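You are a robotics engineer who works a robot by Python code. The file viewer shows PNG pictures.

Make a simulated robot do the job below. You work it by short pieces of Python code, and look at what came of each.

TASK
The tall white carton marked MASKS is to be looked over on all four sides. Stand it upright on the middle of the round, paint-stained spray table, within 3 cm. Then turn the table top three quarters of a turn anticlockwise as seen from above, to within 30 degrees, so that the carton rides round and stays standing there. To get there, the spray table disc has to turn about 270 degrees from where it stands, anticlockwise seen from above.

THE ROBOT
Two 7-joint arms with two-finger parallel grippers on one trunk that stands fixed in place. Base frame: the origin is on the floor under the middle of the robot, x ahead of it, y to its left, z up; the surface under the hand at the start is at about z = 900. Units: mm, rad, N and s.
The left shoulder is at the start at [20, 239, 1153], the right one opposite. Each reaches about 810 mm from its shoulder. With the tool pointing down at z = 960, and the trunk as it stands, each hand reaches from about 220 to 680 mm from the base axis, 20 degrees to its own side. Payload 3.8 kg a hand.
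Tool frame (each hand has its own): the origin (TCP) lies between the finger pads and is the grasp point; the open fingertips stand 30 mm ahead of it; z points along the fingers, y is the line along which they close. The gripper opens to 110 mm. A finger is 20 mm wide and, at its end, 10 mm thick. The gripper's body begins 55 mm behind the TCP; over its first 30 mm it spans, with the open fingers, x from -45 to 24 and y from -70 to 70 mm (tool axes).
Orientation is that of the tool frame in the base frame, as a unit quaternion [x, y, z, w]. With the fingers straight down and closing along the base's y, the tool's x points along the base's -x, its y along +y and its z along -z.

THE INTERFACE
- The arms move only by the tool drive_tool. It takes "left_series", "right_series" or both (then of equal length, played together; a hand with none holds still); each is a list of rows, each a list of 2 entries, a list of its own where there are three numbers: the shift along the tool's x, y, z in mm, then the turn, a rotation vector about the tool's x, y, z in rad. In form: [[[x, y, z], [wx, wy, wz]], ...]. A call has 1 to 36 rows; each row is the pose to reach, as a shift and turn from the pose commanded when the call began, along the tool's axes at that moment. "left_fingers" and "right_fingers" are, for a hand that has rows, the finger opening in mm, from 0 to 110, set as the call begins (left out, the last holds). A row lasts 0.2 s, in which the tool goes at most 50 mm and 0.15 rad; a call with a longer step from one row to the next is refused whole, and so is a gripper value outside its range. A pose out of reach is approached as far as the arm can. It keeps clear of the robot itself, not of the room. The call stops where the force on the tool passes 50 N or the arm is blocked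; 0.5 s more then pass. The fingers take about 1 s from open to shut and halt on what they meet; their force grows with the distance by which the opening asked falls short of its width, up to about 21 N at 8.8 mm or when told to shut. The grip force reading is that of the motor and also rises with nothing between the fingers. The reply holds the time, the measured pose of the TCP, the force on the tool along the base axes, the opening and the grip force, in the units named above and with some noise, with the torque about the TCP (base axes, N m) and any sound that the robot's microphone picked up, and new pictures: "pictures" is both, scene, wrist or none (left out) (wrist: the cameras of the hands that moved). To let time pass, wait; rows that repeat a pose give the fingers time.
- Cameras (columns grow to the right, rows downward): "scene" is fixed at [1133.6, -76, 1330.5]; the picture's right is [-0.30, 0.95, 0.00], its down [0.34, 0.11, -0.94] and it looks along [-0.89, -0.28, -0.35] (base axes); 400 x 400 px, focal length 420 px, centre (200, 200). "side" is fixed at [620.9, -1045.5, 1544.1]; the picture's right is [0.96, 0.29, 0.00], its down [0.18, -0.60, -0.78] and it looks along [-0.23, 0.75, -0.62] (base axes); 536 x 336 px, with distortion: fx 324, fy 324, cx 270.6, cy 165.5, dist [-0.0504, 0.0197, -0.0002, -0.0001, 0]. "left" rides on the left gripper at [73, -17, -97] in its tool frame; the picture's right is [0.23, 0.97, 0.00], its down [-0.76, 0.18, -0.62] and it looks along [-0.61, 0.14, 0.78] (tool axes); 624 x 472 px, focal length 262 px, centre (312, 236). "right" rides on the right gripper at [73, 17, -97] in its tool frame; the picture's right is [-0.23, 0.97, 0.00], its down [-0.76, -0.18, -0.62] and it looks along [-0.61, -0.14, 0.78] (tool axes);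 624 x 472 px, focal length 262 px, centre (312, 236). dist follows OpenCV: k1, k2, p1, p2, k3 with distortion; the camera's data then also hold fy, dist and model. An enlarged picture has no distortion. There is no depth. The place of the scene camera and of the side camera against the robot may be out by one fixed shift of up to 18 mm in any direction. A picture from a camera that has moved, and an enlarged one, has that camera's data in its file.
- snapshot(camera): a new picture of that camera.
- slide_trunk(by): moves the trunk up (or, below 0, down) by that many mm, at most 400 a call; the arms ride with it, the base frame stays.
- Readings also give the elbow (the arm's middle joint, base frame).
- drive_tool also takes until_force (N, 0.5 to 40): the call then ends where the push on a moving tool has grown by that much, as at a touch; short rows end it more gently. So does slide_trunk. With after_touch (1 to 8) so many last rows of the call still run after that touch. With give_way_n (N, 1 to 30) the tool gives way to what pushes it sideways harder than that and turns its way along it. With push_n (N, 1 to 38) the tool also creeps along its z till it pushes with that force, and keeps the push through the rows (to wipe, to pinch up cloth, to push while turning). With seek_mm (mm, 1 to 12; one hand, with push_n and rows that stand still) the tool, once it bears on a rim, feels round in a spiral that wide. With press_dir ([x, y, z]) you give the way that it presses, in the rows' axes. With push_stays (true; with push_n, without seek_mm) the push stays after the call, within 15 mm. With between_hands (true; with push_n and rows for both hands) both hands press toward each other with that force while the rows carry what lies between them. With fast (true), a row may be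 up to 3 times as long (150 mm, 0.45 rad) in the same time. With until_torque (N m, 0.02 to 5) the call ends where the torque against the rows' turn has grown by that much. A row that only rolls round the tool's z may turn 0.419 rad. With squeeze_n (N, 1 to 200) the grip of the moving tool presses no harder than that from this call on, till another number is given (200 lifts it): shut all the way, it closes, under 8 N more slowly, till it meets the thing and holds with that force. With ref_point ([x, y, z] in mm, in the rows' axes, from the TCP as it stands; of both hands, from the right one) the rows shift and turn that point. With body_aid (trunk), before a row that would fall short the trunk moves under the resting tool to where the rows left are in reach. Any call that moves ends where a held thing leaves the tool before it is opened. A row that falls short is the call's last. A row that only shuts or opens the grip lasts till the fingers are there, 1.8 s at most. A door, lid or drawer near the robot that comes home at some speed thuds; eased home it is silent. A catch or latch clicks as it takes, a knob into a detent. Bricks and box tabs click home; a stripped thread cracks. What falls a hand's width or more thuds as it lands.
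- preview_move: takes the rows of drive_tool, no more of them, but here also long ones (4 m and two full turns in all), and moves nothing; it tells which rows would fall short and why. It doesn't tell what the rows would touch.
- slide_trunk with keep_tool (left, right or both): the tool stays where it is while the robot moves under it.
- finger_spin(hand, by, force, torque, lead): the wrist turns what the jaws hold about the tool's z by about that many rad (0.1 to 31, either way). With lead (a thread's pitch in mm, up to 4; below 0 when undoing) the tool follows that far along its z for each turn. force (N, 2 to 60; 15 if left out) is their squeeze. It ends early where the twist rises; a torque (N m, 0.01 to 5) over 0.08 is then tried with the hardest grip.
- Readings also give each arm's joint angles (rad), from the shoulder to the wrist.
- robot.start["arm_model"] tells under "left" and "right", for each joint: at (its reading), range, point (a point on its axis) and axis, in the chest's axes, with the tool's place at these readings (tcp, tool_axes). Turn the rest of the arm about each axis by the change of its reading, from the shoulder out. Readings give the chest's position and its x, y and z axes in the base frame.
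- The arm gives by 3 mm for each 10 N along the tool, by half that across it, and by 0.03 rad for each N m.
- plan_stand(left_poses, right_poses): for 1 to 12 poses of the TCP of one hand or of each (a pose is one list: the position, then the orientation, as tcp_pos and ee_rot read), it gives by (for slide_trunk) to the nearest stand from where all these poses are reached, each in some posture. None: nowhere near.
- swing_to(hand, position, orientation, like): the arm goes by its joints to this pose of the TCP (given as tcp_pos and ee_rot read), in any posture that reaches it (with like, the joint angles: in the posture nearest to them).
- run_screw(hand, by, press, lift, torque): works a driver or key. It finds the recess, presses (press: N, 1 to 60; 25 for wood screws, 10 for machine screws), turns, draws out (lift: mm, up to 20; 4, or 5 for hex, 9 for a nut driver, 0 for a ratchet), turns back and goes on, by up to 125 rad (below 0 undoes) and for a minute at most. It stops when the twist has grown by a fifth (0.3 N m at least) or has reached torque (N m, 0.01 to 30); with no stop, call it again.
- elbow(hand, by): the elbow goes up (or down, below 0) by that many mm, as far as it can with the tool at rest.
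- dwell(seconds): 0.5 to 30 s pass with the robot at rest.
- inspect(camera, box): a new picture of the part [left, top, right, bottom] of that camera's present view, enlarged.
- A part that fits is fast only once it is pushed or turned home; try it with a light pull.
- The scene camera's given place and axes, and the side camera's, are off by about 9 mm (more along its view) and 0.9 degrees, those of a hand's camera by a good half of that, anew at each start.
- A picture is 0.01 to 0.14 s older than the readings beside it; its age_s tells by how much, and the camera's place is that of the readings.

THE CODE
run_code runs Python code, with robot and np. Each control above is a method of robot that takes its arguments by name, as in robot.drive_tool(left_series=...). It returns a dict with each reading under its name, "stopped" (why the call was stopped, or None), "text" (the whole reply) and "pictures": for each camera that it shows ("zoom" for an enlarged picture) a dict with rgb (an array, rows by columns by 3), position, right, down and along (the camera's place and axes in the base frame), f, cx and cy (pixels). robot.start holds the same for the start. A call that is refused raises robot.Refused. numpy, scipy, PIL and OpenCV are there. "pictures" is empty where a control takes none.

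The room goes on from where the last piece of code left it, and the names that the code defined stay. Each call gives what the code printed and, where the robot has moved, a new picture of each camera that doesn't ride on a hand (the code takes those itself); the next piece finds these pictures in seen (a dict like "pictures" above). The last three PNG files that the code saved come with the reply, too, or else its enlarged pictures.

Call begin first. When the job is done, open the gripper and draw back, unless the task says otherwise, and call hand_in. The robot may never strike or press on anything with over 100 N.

Request:
begin()

```text
The code runs in /workdir/runs/start0.
time: 0.0
left_tcp_pos: [420.1, -27.1, 1238.6]
left_ee_rot: [-0.001, 1.0, 0.0, 0.0]
left_ft_force: [-0.2, 0.2, 0.3]
left_moment: [-0.01, 0.01, -0.02]
left_opening: 109.9
left_grasp_force: 0.0
left_joint angles: [1.997, 0.016, -1.269, 1.134, 1.861, -2.011, 1.251]
left_elbow: [308.7, 217.0, 1297.4]
right_tcp_pos: [384.3, -399.8, 1234.8]
right_ee_rot: [0.001, 1.0, 0.0, 0.0]
right_ft_force: [0.7, 0.1, 0.0]
right_moment: [0.02, 0.02, -0.01]
right_opening: 110.1
right_grasp_force: 0.0
right_joint angles: [2.466, 1.068, -1.925, 1.569, -1.143, 2.011, -2.621]
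right_elbow: [137.8, -507.2, 1287.0]
trunk travel left (down, up): [-250.0, 320.0]
chest position: [0.3, -0.6, 1153.6]
chest axes: [[1.0, 0.0, 0.0], [0.0, 1.0, 0.0], [0.0, 0.0, 1.0]]
at 0 s; pictures: scene, side
```

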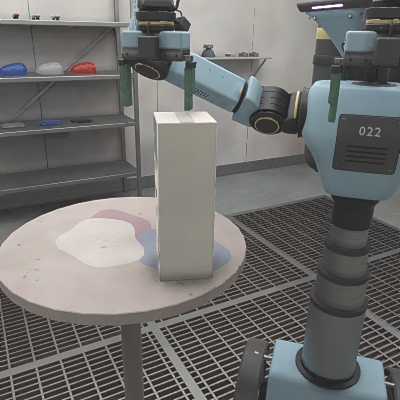

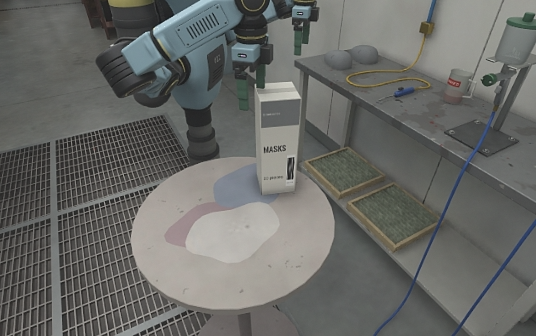

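```python
from PIL import Image
import json
print(robot.start.keys())
print(robot.start['arm_model'])
def save(p,name,s=1):
    im=Image.fromarray(np.asarray(p['rgb']).astype(np.uint8))
    if s!=1: im=im.resize((im.width*s,im.height*s),Image.LANCZOS)
    im.save(name)
L=robot.snapshot(camera='left')['pictures']['left']
R=robot.snapshot(camera='right')['pictures']['right']
save(L,'l.png',2);save(R,'r.png',2)
for k,p in robot.start['pictures'].items():
    print(k,{a:b for a,b in p.items() if a!='rgb'})
print({a:b for a,b in L.items() if a!='rgb'})
print({a:b for a,b in R.items() if a!='rgb'})
```

```text
dict_keys(['stopped', 'text', 'time', 'left_tcp_pos', 'left_ee_rot', 'left_ft_force', 'left_moment', 'left_opening', 'left_grasp_force', 'left_joint angles', 'left_elbow', 'right_tcp_pos', 'right_ee_rot', 'right_ft_force', 'right_moment', 'right_opening', 'right_grasp_force', 'right_joint angles', 'right_elbow', 'trunk travel left (down, up)', 'chest position', 'chest axes', 'pictures', 'arm_model'])
{'left': {'at': [1.99718, 0.01518, -1.2692, 1.13429, 1.85965, -2.0101, 1.25123], 'range': [[-1.15192, 2.96706], [-0.40143, 2.56563], [-2.56563, 2.56563], [0.03491, 2.51327], [-2.86234, 2.86234], [-2.00713, 2.00713], [-3.00197, 3.00197]], 'point': [[20.0, 169.8, 0.0], [20.0, 238.8, 0.0], [108.0, 240.3, 40.0], [310.2, 215.5, 141.5], [363.2, 146.0, 189.7], [421.0, -27.8, 275.7], [421.0, -27.8, 220.7]], 'axis': [[0.0, -1.0, 0.0], [-0.4136, 0.0, 0.9104], [-0.9103, -0.0152, -0.4136], [0.3991, -0.2969, -0.8675], [-0.2856, 0.8588, -0.4253], [-0.9489, -0.3156, -0.0001], [-0.0002, 0.0, 1.0]], 'slides': [False, False, False, False, False, False, False], 'tcp': [421.0, -27.8, 85.7], 'tool_axes': [[-1.0, -0.0015, -0.0002], [-0.0015, 1.0, 0.0], [0.0002, 0.0, -1.0]]}, 'right': {'at': [2.4658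, 1.06832, -1.9251, 1.56818, -1.14389, 2.00992, -2.62201], 'range': [[-1.15192, 2.96706], [-0.40143, 2.56563], [-2.56563, 2.56563], [0.03491, 2.51327], [-2.86234, 2.86234], [-2.00713, 2.00713], [-3.00197, 3.00197]], 'point': [[20.0, -169.8, 0.0], [20.0, -238.8, 0.0], [49.1, -323.6, 36.3], [140.4, -508.0, 133.7], [224.0, -491.1, 185.3], [383.0, -400.2, 271.3], [383.0, -400.2, 216.3]], 'axis': [[0.0, -1.0, 0.0], [0.7802, 0.0, -0.6256], [0.3013, -0.8764, 0.3758], [-0.5416, 0.1671, 0.8239], [0.7856, 0.4495, 0.4252], [-0.4967, 0.8679, 0.0], [0.0001, 0.0001, -1.0]], 'slides': [False, False, False, False, False, False, False], 'tcp': [383.0, -400.2, 81.3], 'tool_axes': [[-1.0, -0.0002, -0.0001], [-0.0002, 1.0, 0.0001], [0.0001, 0.0001, -1.0]]}}
scene {'position': array([1133.6,  -76. , 1330.5]), 'right': array([-0.3015,  0.9535,  0.    ]), 'down': array([ 0.3368,  0.1065, -0.9355]), 'along': array([-0.892 , -0.282 , -0.3533]), 'f': 420.1, 'cx': 200.0, 'cy': 200.0, 'age_s': 0.094}
right {'position': array([ 309.8, -382.5, 1330.6]), 'right': array([ 2.276e-01,  9.738e-01, -4.000e-04]), 'down': array([ 0.7613, -0.1776,  0.6236]), 'along': array([ 0.6072, -0.1423, -0.7817]), 'f': 262.3, 'cx': 312.0, 'cy': 236.0, 'age_s': 0.032}
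left {'position': array([ 348. ,  -43. , 1335.5]), 'right': array([-0.2282,  0.9736, -0.0014]), 'down': array([0.7608, 0.1792, 0.6237]), 'along': array([ 0.6075,  0.1413, -0.7817]), 'f': 262.3, 'cx': 312.0, 'cy': 236.0, 'age_s': 0.044}
side {'position': array([  620.9, -1045.5,  1544.1]), 'right': array([0.9577, 0.2877, 0.    ]), 'down': array([ 0.1789, -0.5956, -0.7831]), 'along': array([-0.2253,  0.75  , -0.6219]), 'f': 324.0, 'cx': 270.6, 'cy': 165.5, 'fy': 324.0, 'dist': array([-0.0504,  0.0197, -0.0002, -0.0001,  0.    ]), 'model': 'radial', 'age_s': 0.087}
{'position': array([ 348. ,  -43. , 1335.5]), 'right': array([-0.2282,  0.9736, -0.0014]), 'down': array([0.7608, 0.1792, 0.6237]), 'along': array([ 0.6075,  0.1413, -0.7817]), 'f': 262.3, 'cx': 312.0, 'cy': 236.0, 'age_s': 0.044}
{'position': array([ 309.8, -382.5, 1330.6]), 'right': array([ 2.276e-01,  9.738e-01, -4.000e-04]), 'down': array([ 0.7613, -0.1776,  0.6236]), 'along': array([ 0.6072, -0.1423, -0.7817]), 'f': 262.3, 'cx': 312.0, 'cy': 236.0, 'age_s': 0.032}
at 0 s; pictures: l.png, r.png
```

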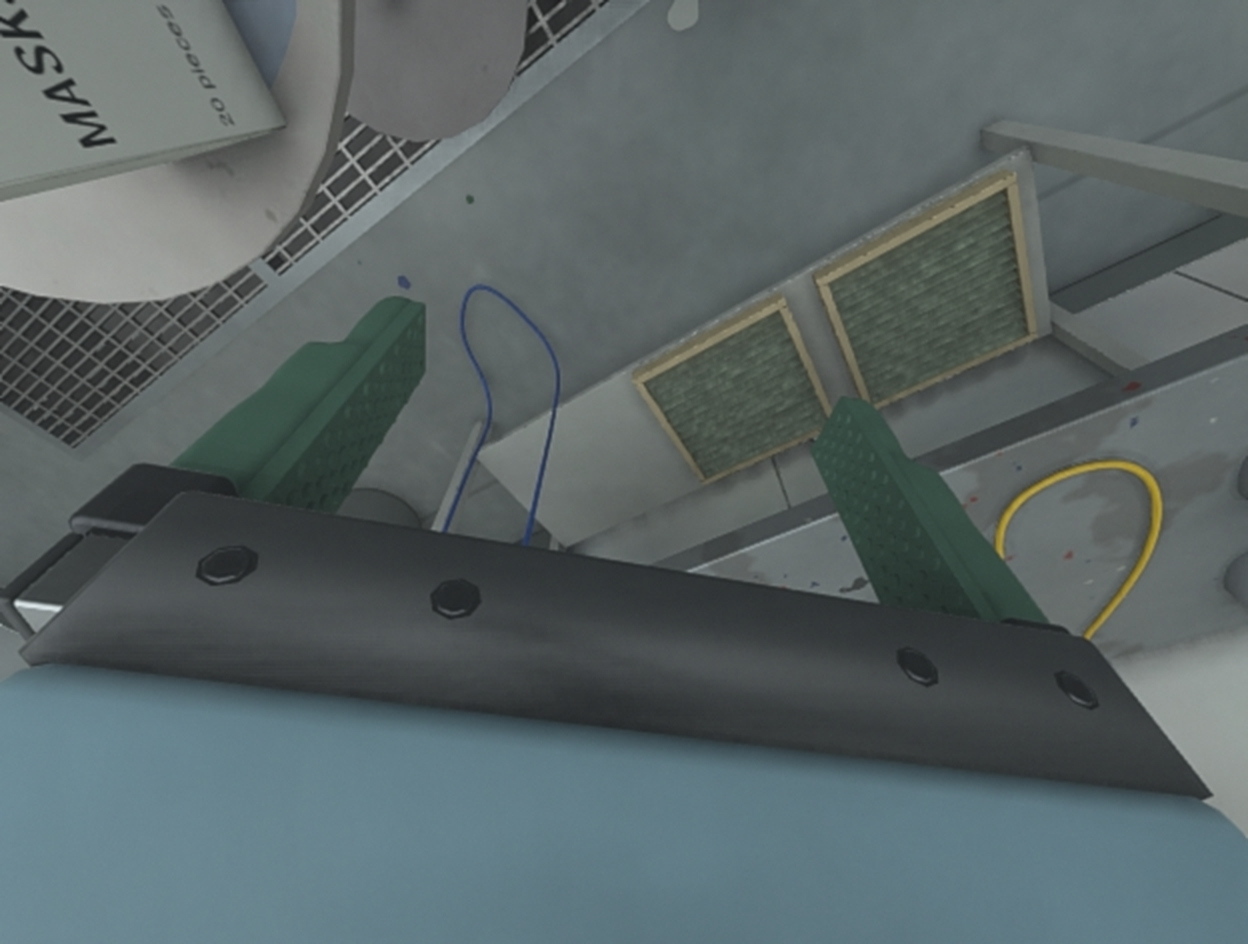

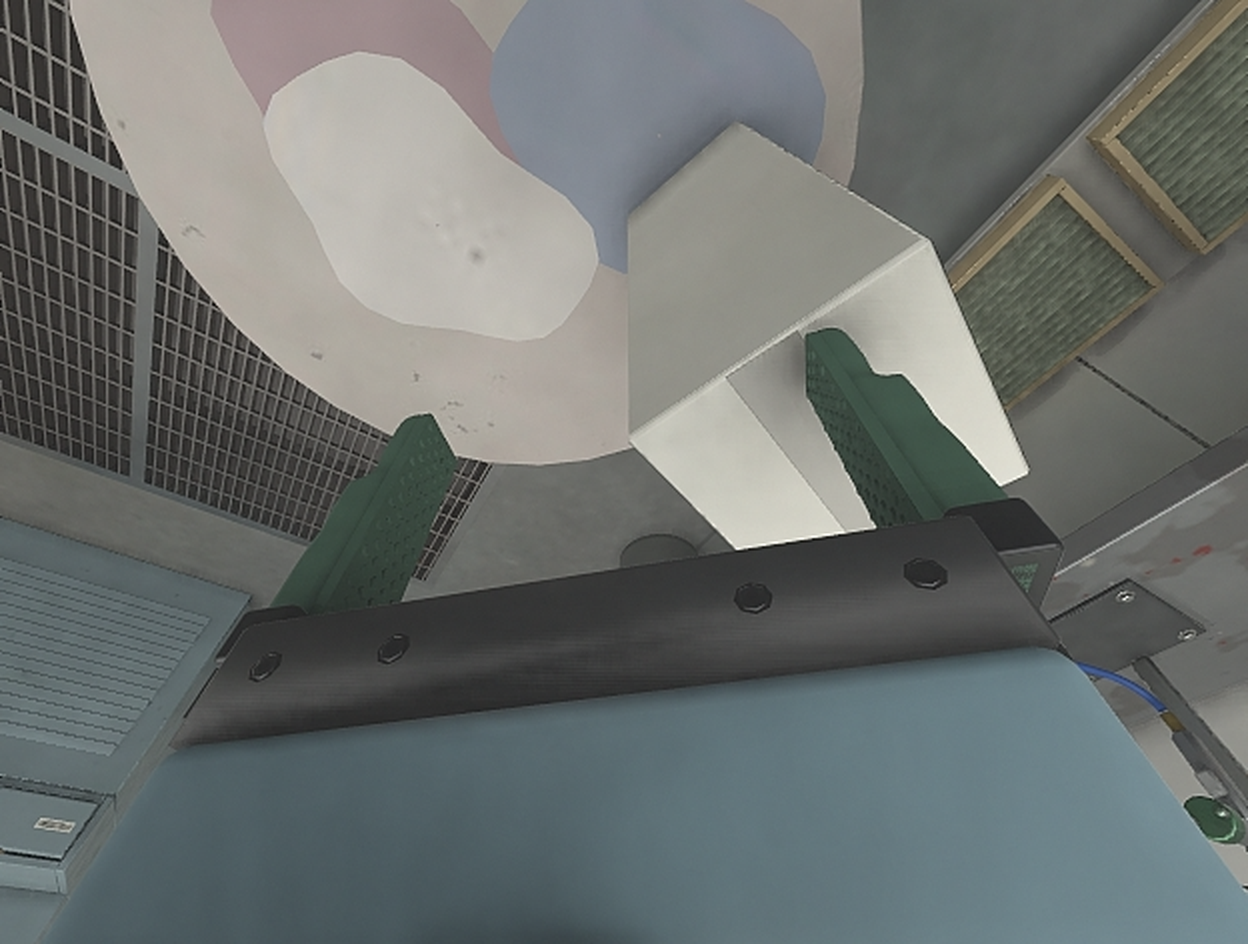

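```python
S0=robot.start['pictures']
z1=robot.inspect(camera='scene',box=[0,90,260,350])['pictures']['zoom']
z2=robot.inspect(camera='side',box=[110,70,360,330])['pictures']['zoom']
for z in (z1,z2): print(z['rgb'].shape,{a:b for a,b in z.items() if a!='rgb'})
save(z1,'a.png');save(z2,'b.png')
```

```text
(400, 400, 3) {'position': array([1133.6,  -76. , 1330.5]), 'right': array([-0.3015,  0.9535,  0.    ]), 'down': array([ 0.3368,  0.1065, -0.9355]), 'along': array([-0.892 , -0.282 , -0.3533]), 'f': 646.3, 'cx': 307.7, 'cy': 169.2, 'age_s': 0.094}
(332, 536, 3) {'position': array([  620.9, -1045.5,  1544.1]), 'right': array([0.9577, 0.2877, 0.    ]), 'down': array([ 0.1789, -0.5956, -0.7831]), 'along': array([-0.2253,  0.75  , -0.6219]), 'f': 405.7, 'cx': 313.8, 'cy': 121.2, 'age_s': 0.087}
at 0 s; pictures: a.png, b.png
```

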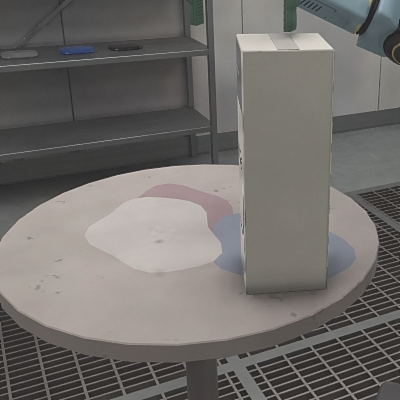

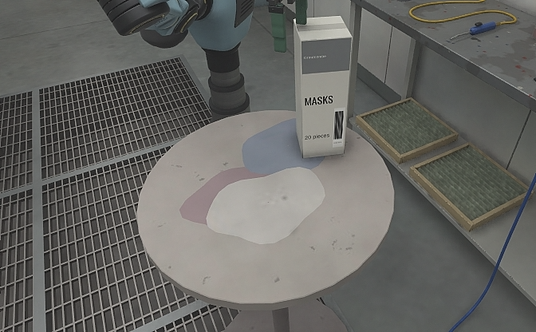

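```python
def zoom(cam,box,name,s=2):
    z=robot.inspect(camera=cam,box=box)['pictures']['zoom']
    save(z,name,s); return z
za=zoom('scene',[130,100,240,210],'a.png')
zb=zoom('scene',[130,200,240,310],'b.png')
zc=zoom('side',[190,70,390,200],'c.png')
```

```text
at 0 s; pictures: a.png, b.png, c.png
```

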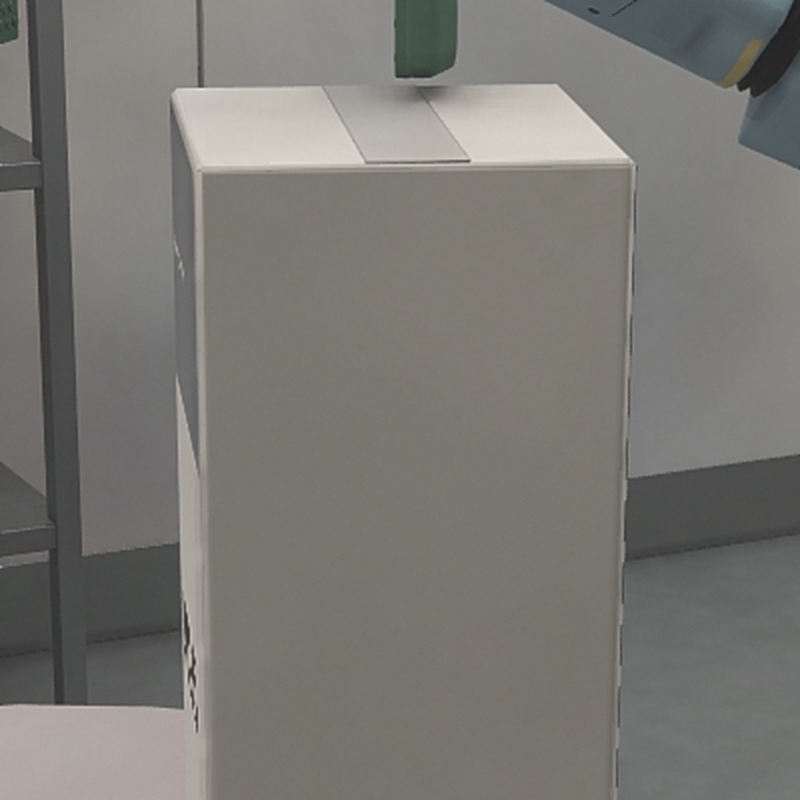

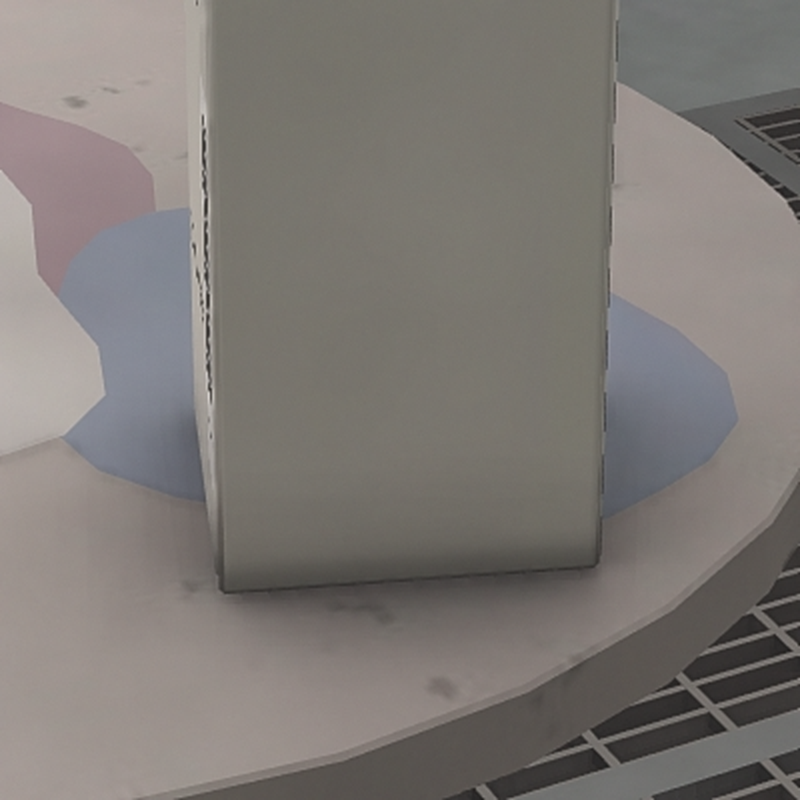

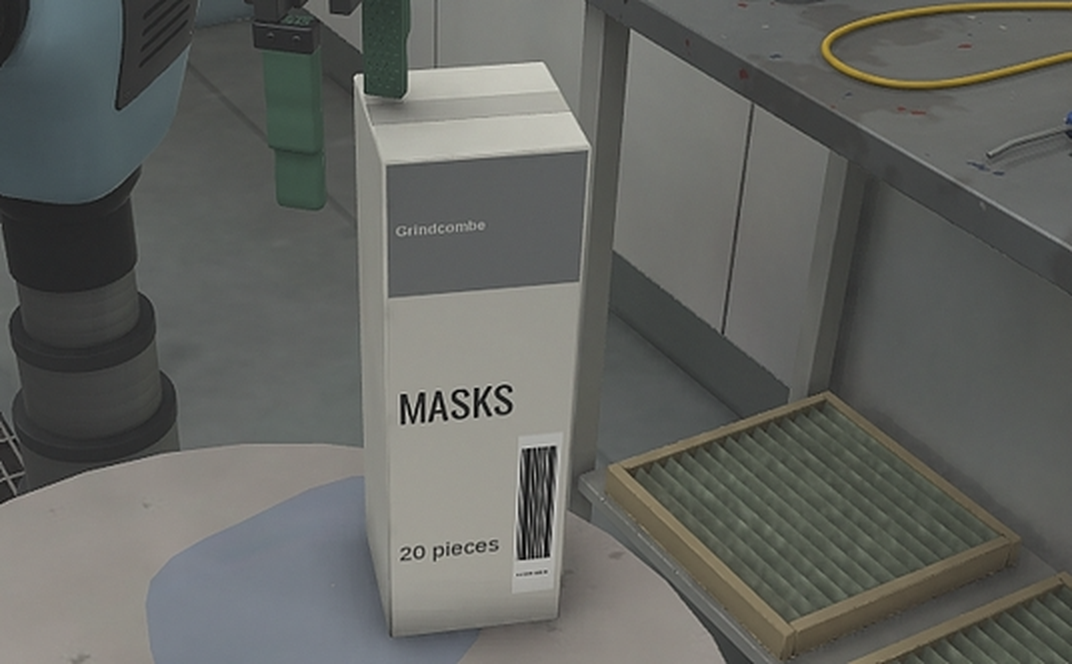

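```python
import cv2
def ray(p,u,v,s=1):
    u=(u+0.5)/s-0.5 if False else u/s; v=v/s
    x=(u-p['cx'])/p['f']; y=(v-p['cy'])/p.get('fy',p['f'])
    if p.get('dist') is not None:
        K=np.array([[p['f'],0,p['cx']],[0,p.get('fy',p['f']),p['cy']],[0,0,1.]])
        x,y=cv2.undistortPoints(np.array([[[u,v]]],float),K,np.array(p['dist'],float))[0,0]
    d=x*np.array(p['right'])+y*np.array(p['down'])+np.array(p['along'])
    return np.array(p['position'],float),d/np.linalg.norm(d)
def tri(rs):
    A=np.zeros((3,3));b=np.zeros(3)
    for o,d in rs:
        M=np.eye(3)-np.outer(d,d);A+=M;b+=M@o
    X=np.linalg.solve(A,b)
    return X.round(1),[round(float(np.linalg.norm(np.cross(X-o,d))),1) for o,d in rs]
def onz(r,z):
    o,d=r; return o+d*(z-o[2])/d[2]
def proj(p,X):
    d=np.array(X,float)-p['position']
    x=d@p['right']/(d@p['along']);y=d@p['down']/(d@p['along'])
    if p.get('dist') is not None:
        k=p['dist'];r2=x*x+y*y;m=1+k[0]*r2+k[1]*r2*r2;x*=m;y*=m
    return np.array([p['cx']+p['f']*x,p['cy']+p.get('fy',p['f'])*y])
print('A',tri([ray(za,198,166,2),ray(zc,590,148,2)]))
print('B',tri([ray(za,636,164,2),ray(zc,543,62,2),ray(R,1029,472,2)]))
print('C',tri([ray(za,559,84,2),ray(zc,354,75,2),ray(R,928,240,2)]))
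print('D',tri([ray(za,174,89,2),ray(zc,386,163,2),ray(R,631,440,2)]))
print("A'",tri([ray(zb,221,593,2),ray(zc,557,618,2)]))
print("D'",tri([ray(R,628,215,2),ray(zc,391,637,2)]))
for n,r in dict(A=ray(zb,221,593,2),B=ray(zb,600,568,2),D=ray(R,628,215,2),C=ray(R,737,121,2),D2=ray(zc,391,637,2),A2=ray(zc,557,618,2)).items(): print(n,onz(r,900).round(1))
```

```text
A (array([ 487.9, -357.6, 1198.7]), [5.3, 5.3])
B (array([ 444.8, -270.2, 1196.1]), [8.8, 3.0, 6.5])
C (array([ 358.2, -314.8, 1199. ]), [9.2, 4.8, 5.4])
D (array([ 401.1, -401.1, 1200.1]), [6.3, 6.0, 1.3])
A' (array([ 487.8, -360.5,  897.2]), [0.6, 0.6])
D' (array([ 402.5, -402.3,  896.7]), [1.6, 1.6])
A [ 491.2 -358.7  900. ]
B [ 449.1 -266.9  900. ]
D [ 403.3 -401.5  900. ]
C [ 362.5 -315.6  900. ]
D2 [ 402.3 -406.6  900. ]
A2 [ 488.8 -364.1  900. ]
at 0 s; pictures: none, as the robot has not moved
```

```python
zt=zoom('side',[120,145,345,320],'a.png',2)
zs=zoom('scene',[0,130,260,390],'b.png',3)
```

```text
at 0 s; pictures: a.png, b.png
```

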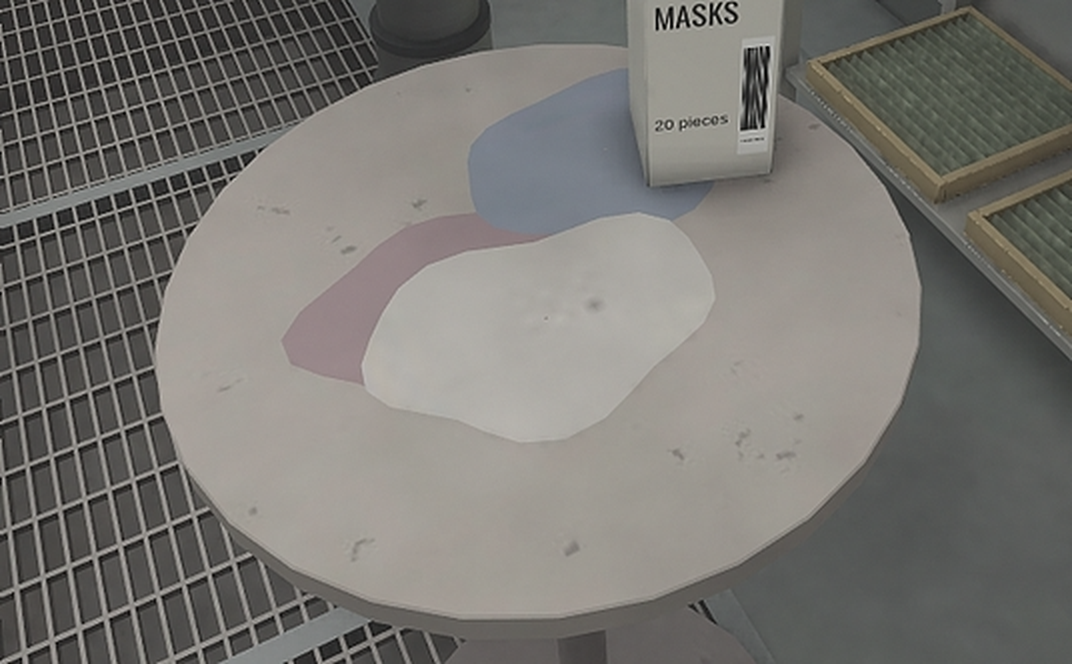

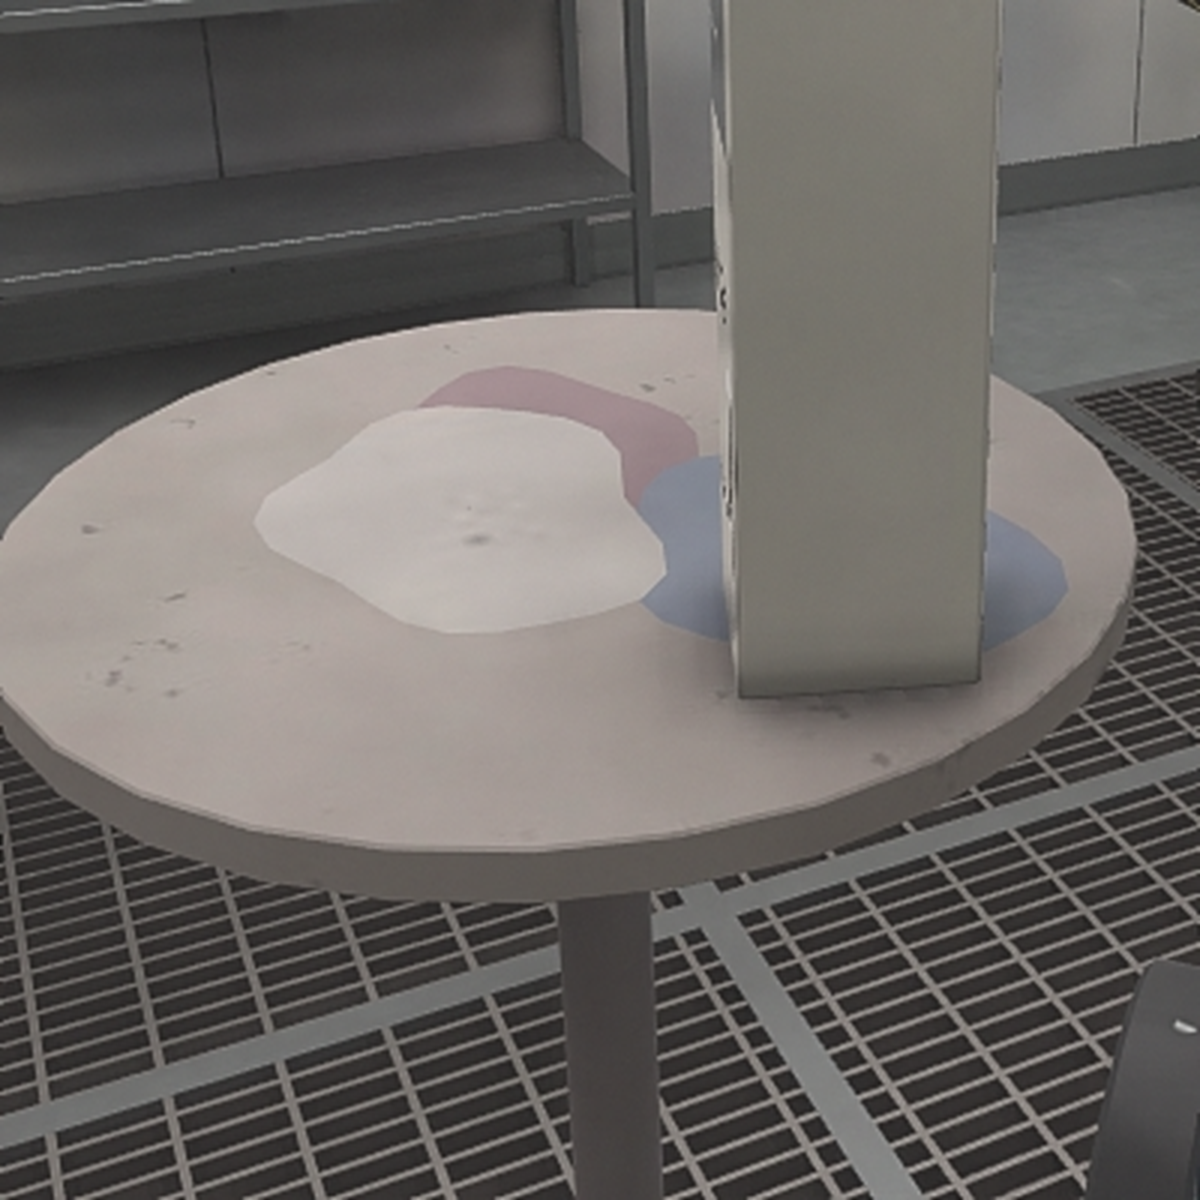

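```python
def fitc(P):
    P=np.array(P)[:,:2]
    A=np.c_[2*P,np.ones(len(P))];b=(P**2).sum(1)
    s=np.linalg.lstsq(A,b,rcond=None)[0];r=np.sqrt(s[2]+s[:2]@s[:2])
    return s[:2].round(1),round(r,1),(np.linalg.norm(P-s[:2],axis=1)-r).round(1)
side_pts=[(155,360),(165,290),(212,200),(310,115),(420,65),(550,43),(830,125),(885,185),(920,290),(905,395),(860,470),(750,560),(650,598),(560,615),(460,615),(370,596),(290,562),(225,512),(178,450)]
scene_pts=[(0,542),(100,445),(230,380),(400,330),(620,309),(1050,408),(1125,490),(1135,560),(1115,615),(1040,697),(950,750),(830,797),(690,832),(540,850),(390,848),(250,826),(130,788),(45,738)]
r_pts=[(73,0),(100,120),(160,230),(245,335),(330,400),(500,462),(560,463),(620,450),(855,170),(862,80),(860,0)]
for z in (897,900):
    print(z)
    print(fitc([onz(ray(zt,u,v,2),z) for u,v in side_pts]))
    print(fitc([onz(ray(zs,u,v,3),z) for u,v in scene_pts]))
    print(fitc([onz(ray(R,u,v,2),z) for u,v in r_pts]))
print(tri([ray(zt,546,318,2),ray(zs,470,508,3),ray(R,437,225,2)]))
print(tri([ray(zt,595,304,2),ray(zs,476,539,3),ray(R,476,256,2)]))
for r in [ray(zt,546,318,2),ray(zs,470,508,3),ray(R,437,225,2)]: print(onz(r,899))
```

```text
897
(array([ 355.1, -498.1]), np.float64(266.7), array([ 1.9,  2.1,  2.5,  0.2, -1. , -2.9, -0.7,  0.3,  0.1,  2. ,  2.1,
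        1.8, -0.6, -1.3, -1.8, -2.4, -1.8, -1.2,  0.6]))
(array([ 341.4, -509.2]), np.float64(284.6), array([-6.2, -2.2,  2.1,  8.6,  3.9, -8.1, -5.7, -2.9, -0.6,  3. ,  3.7,
        4.1,  4.7,  4.2,  1.9, -1.5, -3.9, -5.9]))
(array([ 357.6, -494.2]), np.float64(262.9), array([-2.3,  2.9,  0.5,  0.5, -2.1, -0.3,  0.9, -0.4,  2.2, -1. , -1. ]))
900
(array([ 356.4, -500.6]), np.float64(265.5), array([ 1.9,  2. ,  2.5,  0.2, -1. , -2.9, -0.7,  0.3,  0.1,  2. ,  2.1,
        1.8, -0.6, -1.3, -1.8, -2.4, -1.8, -1.2,  0.6]))
(array([ 346.9, -506.2]), np.float64(282.6), array([-6.2, -2.2,  2.1,  8.6,  3.9, -8.1, -5.6, -2.8, -0.6,  3. ,  3.6,
        4.1,  4.6,  4.2,  1.9, -1.5, -3.8, -5.8]))
(array([ 357.3, -493.4]), np.float64(261.1), array([-2.3,  2.9,  0.5,  0.5, -2. , -0.3,  0.9, -0.4,  2.2, -1. , -1. ]))
(array([ 376. , -548.8,  902.7]), [2.6, 3.7, 4.6])
(array([ 404.2, -528.6,  903.1]), [2.0, 3.5, 4.4])
[ 374.70094299 -549.26378431  899.        ]
[ 363.82137536 -558.35613459  899.        ]
[ 377.08788248 -545.39920453  899.        ]
at 0 s; pictures: none, as the robot has not moved
```

```python
from scipy.spatial.transform import Rotation as Rot
st=robot.slide_trunk(by=200)
print(st['text'])
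R2=robot.snapshot(camera='right')['pictures']['right'];save(R2,'r.png',2)
```

```text
time: 3.1
left_tcp_pos: [421.1, -28.5, 1438.5]
left_ee_rot: [-0.001, 1.0, 0.0, 0.0]
left_ft_force: [-0.9, -0.4, 0.0]
left_moment: [-0.02, -0.01, 0.01]
left_opening: 109.9
left_grasp_force: 0.0
left_joint angles: [1.998, 0.016, -1.269, 1.133, 1.861, -2.011, 1.251]
left_elbow: [308.9, 212.8, 1492.6]
right_tcp_pos: [383.2, -400.6, 1434.1]
right_ee_rot: [0.001, 1.0, 0.0, 0.0]
right_ft_force: [0.1, 0.9, -0.2]
right_moment: [-0.01, 0.01, 0.02]
right_opening: 110.1
right_grasp_force: 0.0
right_joint angles: [2.468, 1.068, -1.929, 1.567, -1.143, 2.009, -2.623]
right_elbow: [139.1, -509.9, 1487.4]
trunk travel left (down, up): [-450.0, 120.0]
chest position: [1.6, -0.0, 1352.5]
chest axes: [[1.0, 0.0, -0.0002], [0.0, 1.0, 0.0001], [0.0002, -0.0001, 1.0]]
at 3 s; pictures: scene, side, r.png
```

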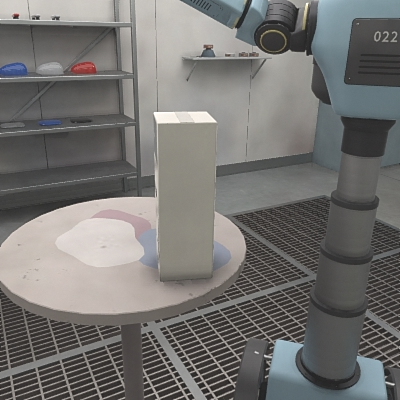

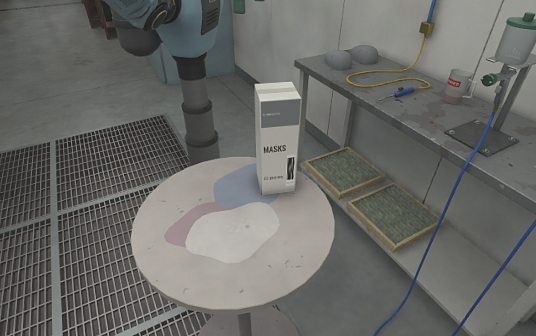

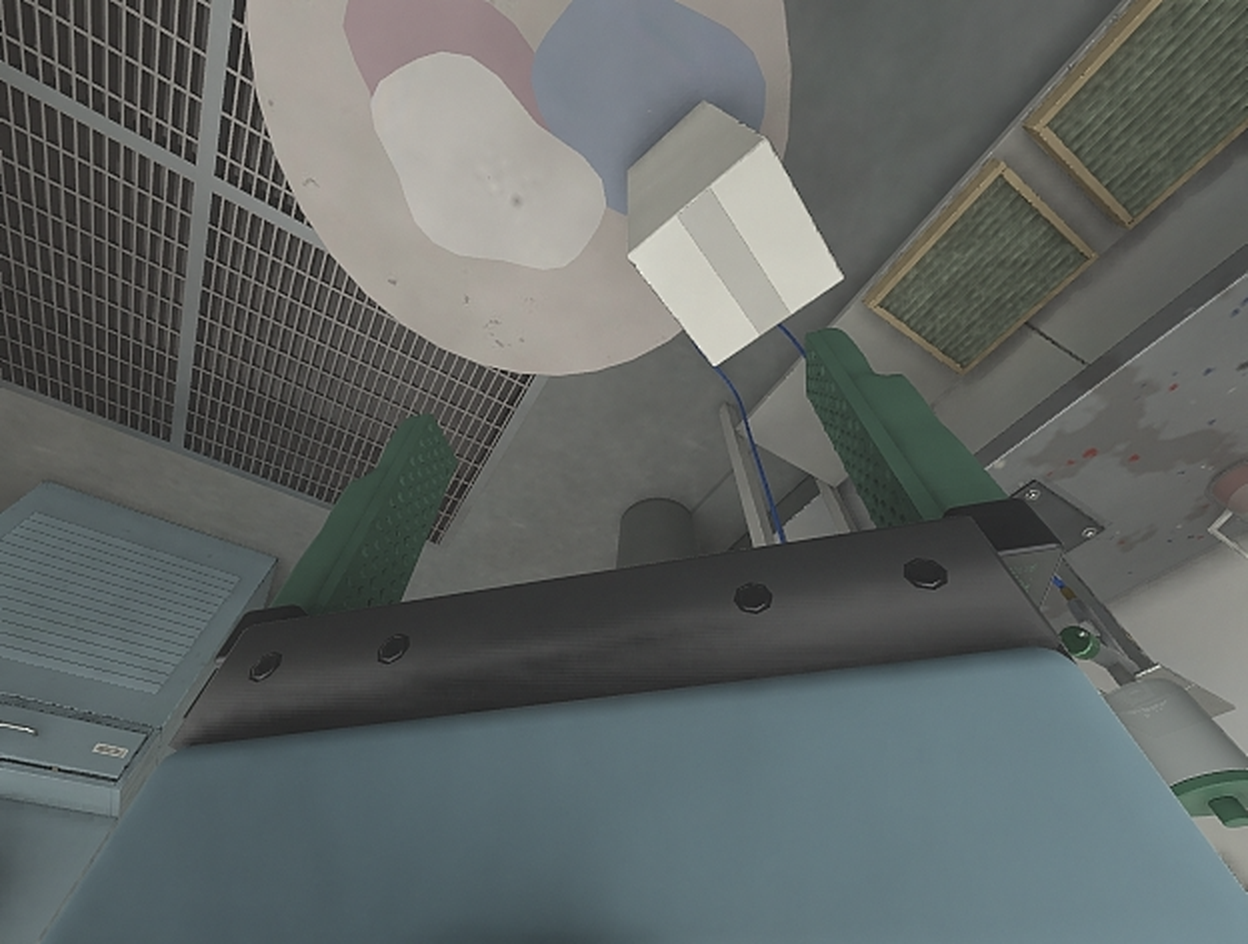

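```python
def pose(s,h): return np.array(s[h+'_tcp_pos'],float),Rot.from_quat(s[h+'_ee_rot'])
def Rdown(yaw): return Rot.from_euler('z',yaw,degrees=True)*Rot.from_quat([0,1,0,0])
def rows_from(p0,R0,poses):
    return [[list(map(float,R0.inv().apply(np.array(p)-p0))),list(map(float,(R0.inv()*Rr).as_rotvec()))] for p,Rr in poses]
def interp(p0,R0,p1,R1,step=30,astep=0.1,ease=True):
    p1=np.array(p1,float);rv=(R0.inv()*R1).as_rotvec()
    k=1.57 if ease else 1
    n=int(max(1,np.ceil(k*np.linalg.norm(p1-p0)/step),np.ceil(k*np.linalg.norm(rv)/astep)))
    ts=np.arange(1,n+1)/n
    if ease: ts=(1-np.cos(np.pi*ts))/2
    return [(p0+(p1-p0)*t,R0*Rot.from_rotvec(rv*t)) for t in ts]
def brief(s,h='right'):
    p,Rr=pose(s,h)
    print('t',s['time'],'stop',s['stopped'],'p',p,'z',Rr.apply([0,0,1]).round(3),'y',Rr.apply([0,1,0]).round(3),'F',s[h+'_ft_force'],'M',s[h+'_moment'],'open',s[h+'_opening'],'gf',s[h+'_grasp_force'],'q',np.round(s[h+'_joint angles'],2),'elb',s[h+'_elbow'])
def go(p1,R1=None,h='right',step=30,astep=0.1,fingers=None,ease=True,hold=0,**kw):
    global st
    p0,R0=pose(st,h)
    if R1 is None: R1=R0
    ps=interp(p0,R0,p1,R1,step,astep,ease)
    ps+= [ps[-1]]*hold
    assert len(ps)<=36,len(ps)
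    a={h+'_series':rows_from(p0,R0,ps)}
    if fingers is not None: a[h+'_fingers']=fingers
    st=robot.drive_tool(**a,**kw); brief(st,h); return st
def prev(poses,h='right'):
    p0,R0=pose(st,h)
    r=robot.preview_move(**{h+'_series':rows_from(p0,R0,poses)}); print(r['text']); return r
def snap(c='right',name='r.png',s=2):
    p=robot.snapshot(camera=c)['pictures'][c]; save(p,name,s); return p
print('D',tri([ray(R2,628,257,2),ray(R,631,440,2)]))
print('C',tri([ray(R2,765,137,2),ray(R,928,240,2)]))
print('B',tri([ray(R2,845,277,2),ray(R,1029,472,2)]))
for n,(u,v) in dict(D=(628,257),C=(765,137),B=(845,277),A=(716,366)).items(): print(n,onz(ray(R2,u,v,2),1199).round(1))
print(fitc([onz(ray(R2,u,v,2),900) for u,v in [(247,0),(252,80),(275,165),(320,245),(385,310),(455,352),(555,375),(620,365),(680,342),(788,140),(790,70),(784,0)]]))
prev([((300,-480,1434),Rdown(0)),((200,-500,1400),Rdown(0))])
```

```text
D (array([ 407.8, -403.3, 1188. ]), [0.2, 0.2])
C (array([ 362.3, -316.7, 1192.1]), [0.3, 0.3])
B (array([ 451.6, -271.2, 1188.5]), [0.7, 0.7])
D [ 404.6 -402.9 1199. ]
C [ 360.9 -317.9 1199. ]
B [ 446.9 -274.1 1199. ]
A [ 489.6 -359.6 1199. ]
(array([ 359.4, -494.8]), np.float64(265.3), array([-1. ,  0.9,  3.4,  2.8, -2.6, -5.3, -2.5, -0.8,  8.6, -0.6, -2.5,
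       -0.6]))
right hand would fall short: row 1, 2 (row 1: joint 1, 6 at its end (1 is at the shoulder); short by 29.0 mm and 0.0 rad; another posture of the arm reaches the last pose; with body_aid the robot looks for a place from which the rows are in reach)
at 3 s; pictures: scene, side
```

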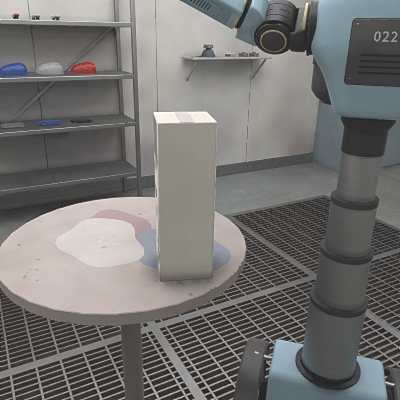

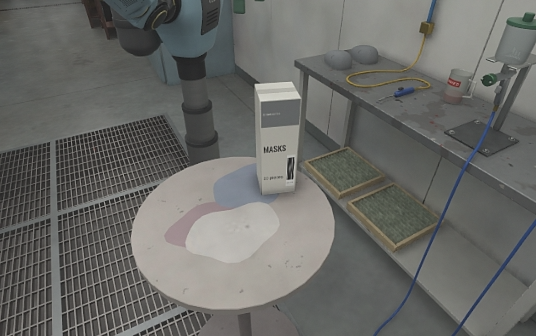

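```python
for yaw in (27,-63):
    print(yaw)
    prev([((425,-338,1330),Rdown(yaw)),((425,-338,1260),Rdown(yaw)),((425,-338,1165),Rdown(yaw)),((425,-338,1190),Rdown(yaw)),((358,-496,1190),Rdown(yaw)),((358,-496,1165),Rdown(yaw)),((358,-496,1290),Rdown(yaw))])
prev([((330,-480,1330),Rdown(0)),((250,-500,1330),Rdown(0))])
```

```text
27
right hand would fall short: row 5, 6, 7 (row 5: joint 7 at its end (1 is at the shoulder); short by 112.0 mm and 0.0 rad; another posture of the arm reaches the last pose; with body_aid the robot looks for a place from which the rows are in reach)
-63
every row is in reach
right hand would fall short: row 2 (row 2: joint 1, 6 at its end (1 is at the shoulder); short by 59.0 mm and 0.0 rad; another posture of the arm reaches the last pose; with body_aid the robot looks for a place from which the rows are in reach)
at 3 s; pictures: scene, side
```

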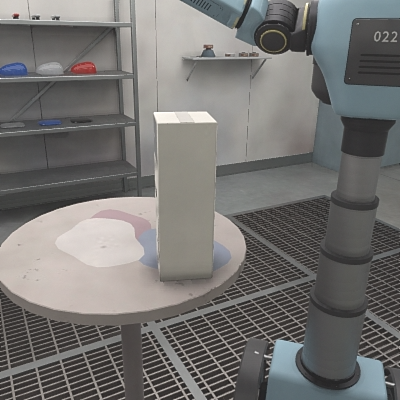

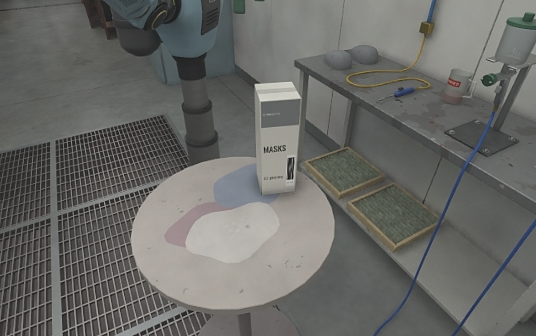

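```python
go((425,-338,1400),Rdown(-63))
R3=snap(name='a.png')
go((425,-338,1300),Rdown(-63))
R4=snap(name='b.png')
```

```text
t 7.2 stop None p [ 423.9 -337.4 1399.8] z [ 0.  0. -1.] y [0.889 0.458 0.   ] F [0.4, -0.7, 0.1] M [0.05, 0.0, 0.0] open 110.1 gf 0.0 q [ 2.42  0.91 -2.05  1.58 -1.08  1.8  -1.45] elb [173.9, -478.7, 1507.6]
t 8.8 stop None p [ 425.  -338.6 1301.2] z [ 0.002 -0.004 -1.   ] y [0.892 0.451 0.   ] F [-0.6, 0.4, 1.0] M [-0.04, 0.0, 0.01] open 110.1 gf 0.1 q [ 2.3   1.01 -2.11  1.76 -1.2   1.6  -1.38] elb [172.2, -497.7, 1469.5]
at 9 s; pictures: scene, side, a.png, b.png
```

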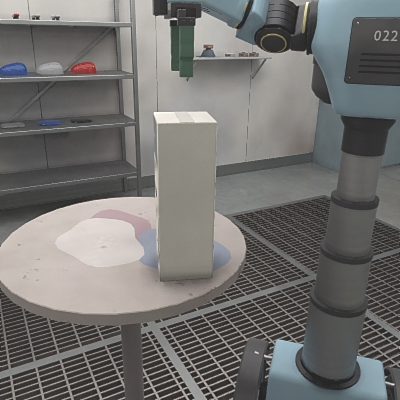

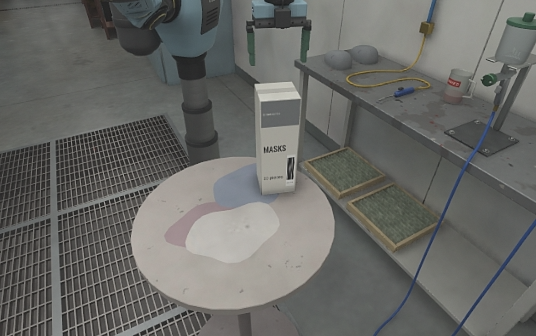

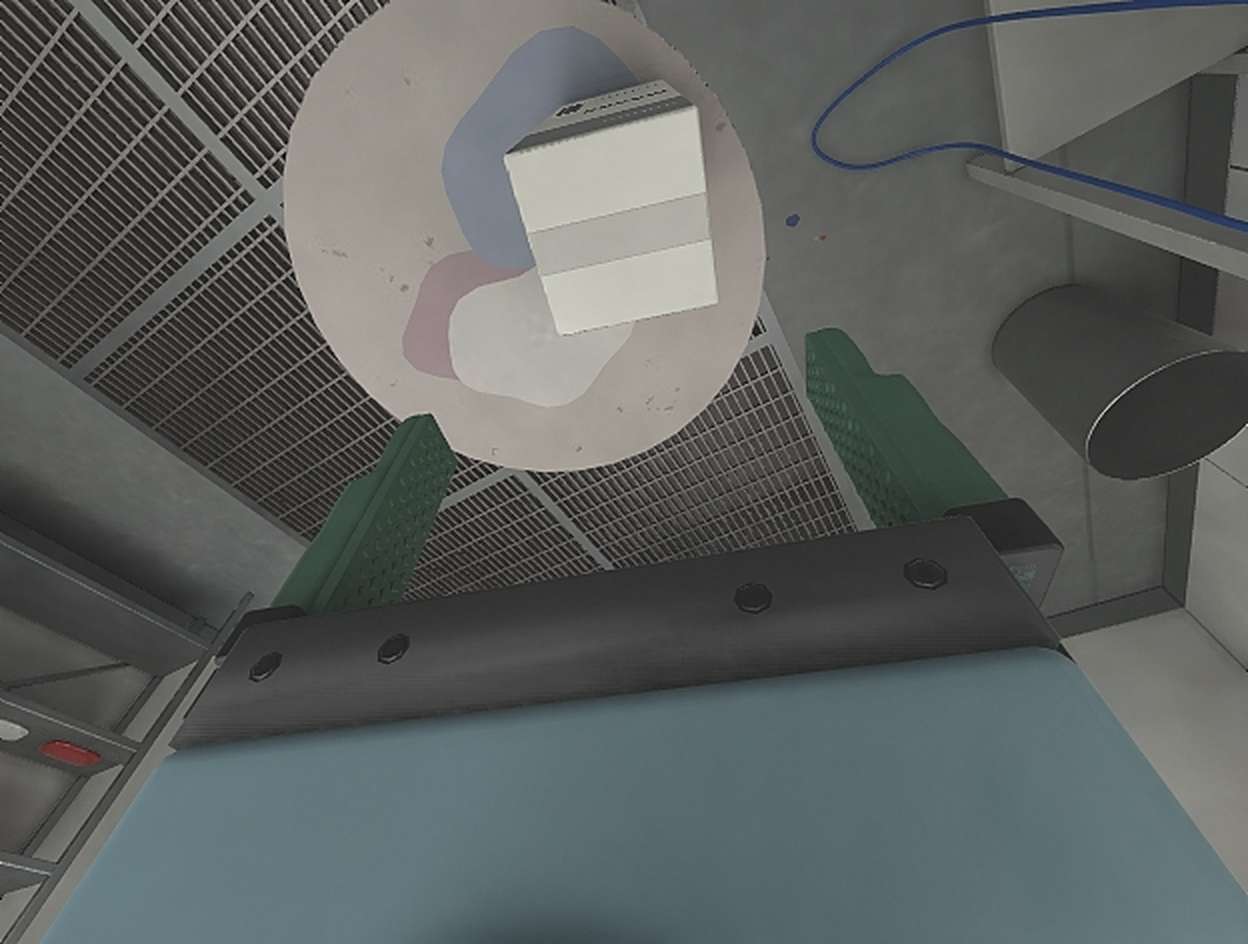

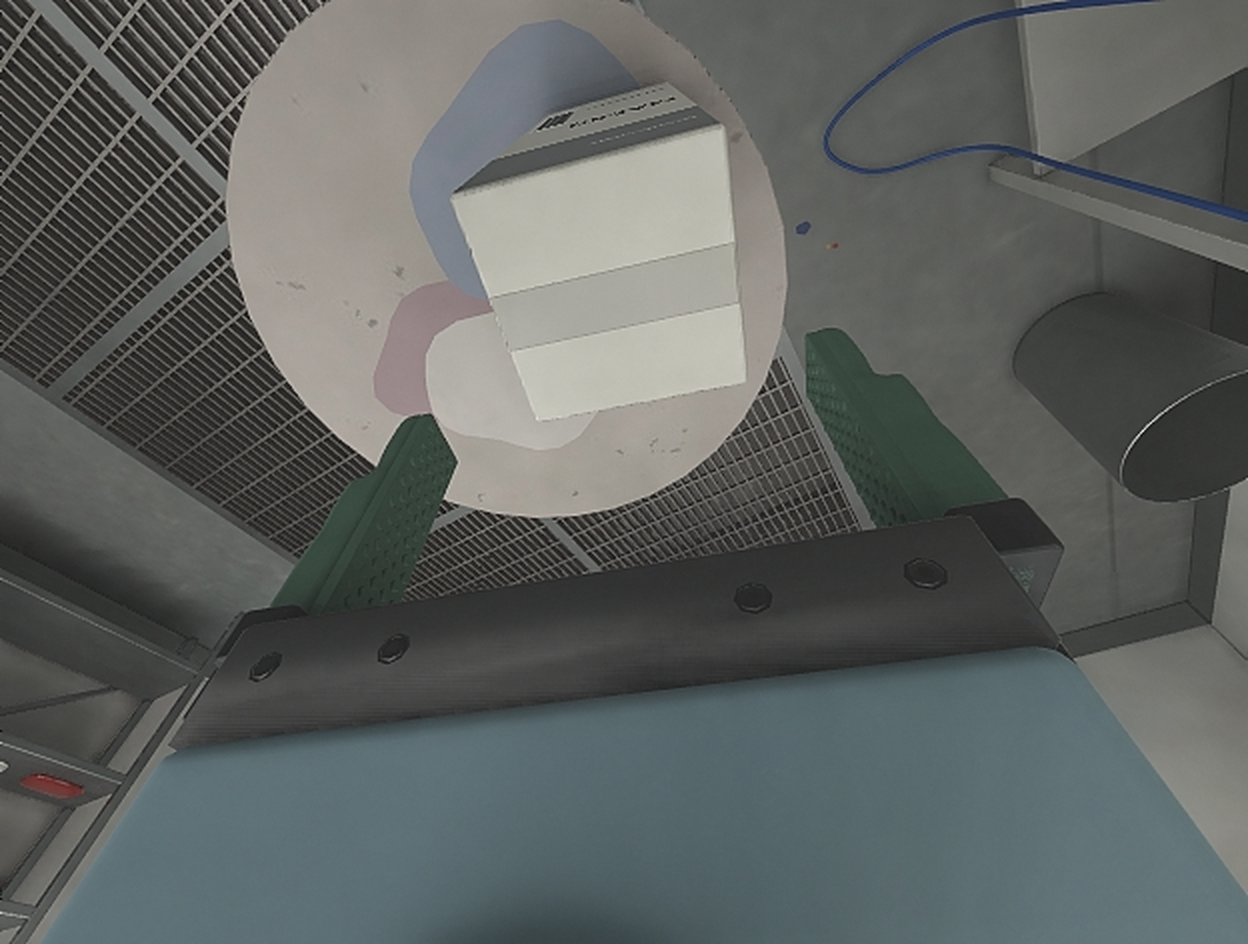

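```python
from scipy.optimize import least_squares
obs=[(R,dict(D=(631,440),C=(928,240),B=(1029,472),d=(628,215),c=(737,121))),
(R2,dict(D=(628,257),C=(765,137),B=(845,277),A=(716,366),c=(705,100))),
(R3,dict(C=(505,155),B=(697,104),A=(718,302),D=(561,335),b=(664,80))),
(R4,dict(C=(453,197),B=(724,123),A=(746,381),D=(537,421),b=(666,82)))]
feat=[(R,(476,256)),(R2,(516,201))]
rims=[(R,r_pts),(R3,[(284,200),(298,100),(340,34),(292,275),(322,350),(480,462),(545,472),(620,461),(690,420),(740,358),(765,260),(755,180),(710,90),(650,28)]),
(R4,[(226,200),(245,95),(290,30),(240,295),(285,380),(340,440),(480,511),(545,517),(630,502),(700,462),(770,365),(787,260),(765,160),(710,70),(650,20)])]
def adj(p,e):
    M=np.c_[p['right'],p['down'],p['along']]
    M2=M@Rot.from_rotvec(e[3:6]).as_matrix()
    q=dict(p);q['position']=p['position']+M@e[:3];q['right'],q['down'],q['along']=M2.T
    return q
def corners(x):
    cx,cy,yaw,w1,w2,zt_,zb_=x
    u=np.array([np.cos(yaw),np.sin(yaw),0]);v=np.array([-np.sin(yaw),np.cos(yaw),0]);c=np.array([cx,cy,0])
    o={}
    for n,(a,b) in dict(A=(1,-1),B=(1,1),C=(-1,1),D=(-1,-1)).items():
        P=c+a*u*w1/2+b*v*w2/2
        o[n]=P+[0,0,zt_];o[n.lower()]=P+[0,0,zb_]
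    return o
def res(x):
    e=x[:6];K=corners(x[6:13]);r=[]
    for p,o in obs:
        q=adj(p,e)
        for n,uv in o.items(): r+=list((proj(q,K[n])*2-uv)/1.5)
    for p,pts in rims:
        q=adj(p,e)
        for u,v in pts: r.append((np.linalg.norm(onz(ray(q,u,v,2),x[12])[:2]-x[13:15])-x[15])/2.5)
    r+=list(e[:3]/4)+list(e[3:]/0.007)+[(x[12]-900)/5]
    return np.array(r)
x0=np.r_[np.zeros(6),425,-338,0.47,96,96,1195,900,358,-496,263]
sol=least_squares(res,x0,x_scale=np.r_[1,1,1,.003,.003,.003,1,1,.01,1,1,1,1,1,1,1]);x=sol.x
np.set_printoptions(suppress=True,linewidth=160)
print(x.round(4),np.degrees(x[8]));print(np.sqrt(np.diag(np.linalg.inv(sol.jac.T@sol.jac))).round(3));print(sol.fun.round(1))
E=x[:6]
p,Rr=pose(st,'right')
for sy in (-55,55):
  for sx in (-7,7):
    print(sy,sx,(proj(R4,p+Rr.apply([sx,sy,30]))*2).round(),(proj(adj(R4,E),p+Rr.apply([sx,sy,30]))*2).round())
```

```text
[   2.4615   -2.5939   -7.894    -0.0009   -0.0026   -0.0034  422.7228 -334.3738    0.4618   97.6608   98.139  1193.5906  892.7848  351.261  -495.4422
  269.5557] 26.461626780342613
[1.12  2.142 2.765 0.001 0.004 0.005 0.568 0.566 0.007 0.61  0.62  3.314 3.595 1.054 1.332 1.575]
[-1.2  0.   0.1 -0.3  0.8 -0.3 -0.   1.2 -0.6 -0.4  0.8 -0.6  1.6  1.  -0.4  0.2 -0.4 -0.2 -0.4  0.2 -1.   0.1 -1.1  0.9 -0.8 -0.4 -1.2 -0.6 -1.1 -0.1 -0.4
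 -0.6  0.5  0.9  1.2 -0.6  1.8 -0.4  1.6  0.6 -1.7  0.6 -0.3 -0.1 -1.  -0.1  0.4 -0.1  0.8 -0.6 -0.7 -1.7  0.   0.4  0.4  3.8  0.6  0.3  0.3 -0.4  0.4  0.5
  0.3 -0.2 -0.2 -0.8 -0.  -0.3 -0.  -0.3 -0.   0.3 -0.5 -0.6 -0.7 -0.1  0.4  0.6  0.6 -0.5  0.6 -0.6 -2.  -0.1 -0.4 -0.5 -1.4]
-55 -7 [451. 455.] [453. 463.]
-55 7 [430. 416.] [433. 427.]
55 -7 [826. 381.] [809. 394.]
55 7 [827. 333.] [808. 350.]
at 9 s; pictures: none, as the robot has not moved
```

```python
go((422.7,-334.4,1240),Rdown(-63.5),step=20)
R5=snap(name='a.png')
zoom('side',[215,40,345,130],'b.png',2);
```

```text
t 10.0 stop None p [ 423.6 -334.6 1238.3] z [-0.001 -0.002 -1.   ] y [ 0.892  0.453 -0.002] F [0.1, -0.3, -0.4] M [0.04, 0.0, 0.0] open 110.1 gf 0.1 q [ 2.22  1.03 -2.17  1.85 -1.28  1.47 -1.34] elb [175.2, -504.2, 1455.3]
at 10 s; pictures: scene, side, a.png, b.png
```

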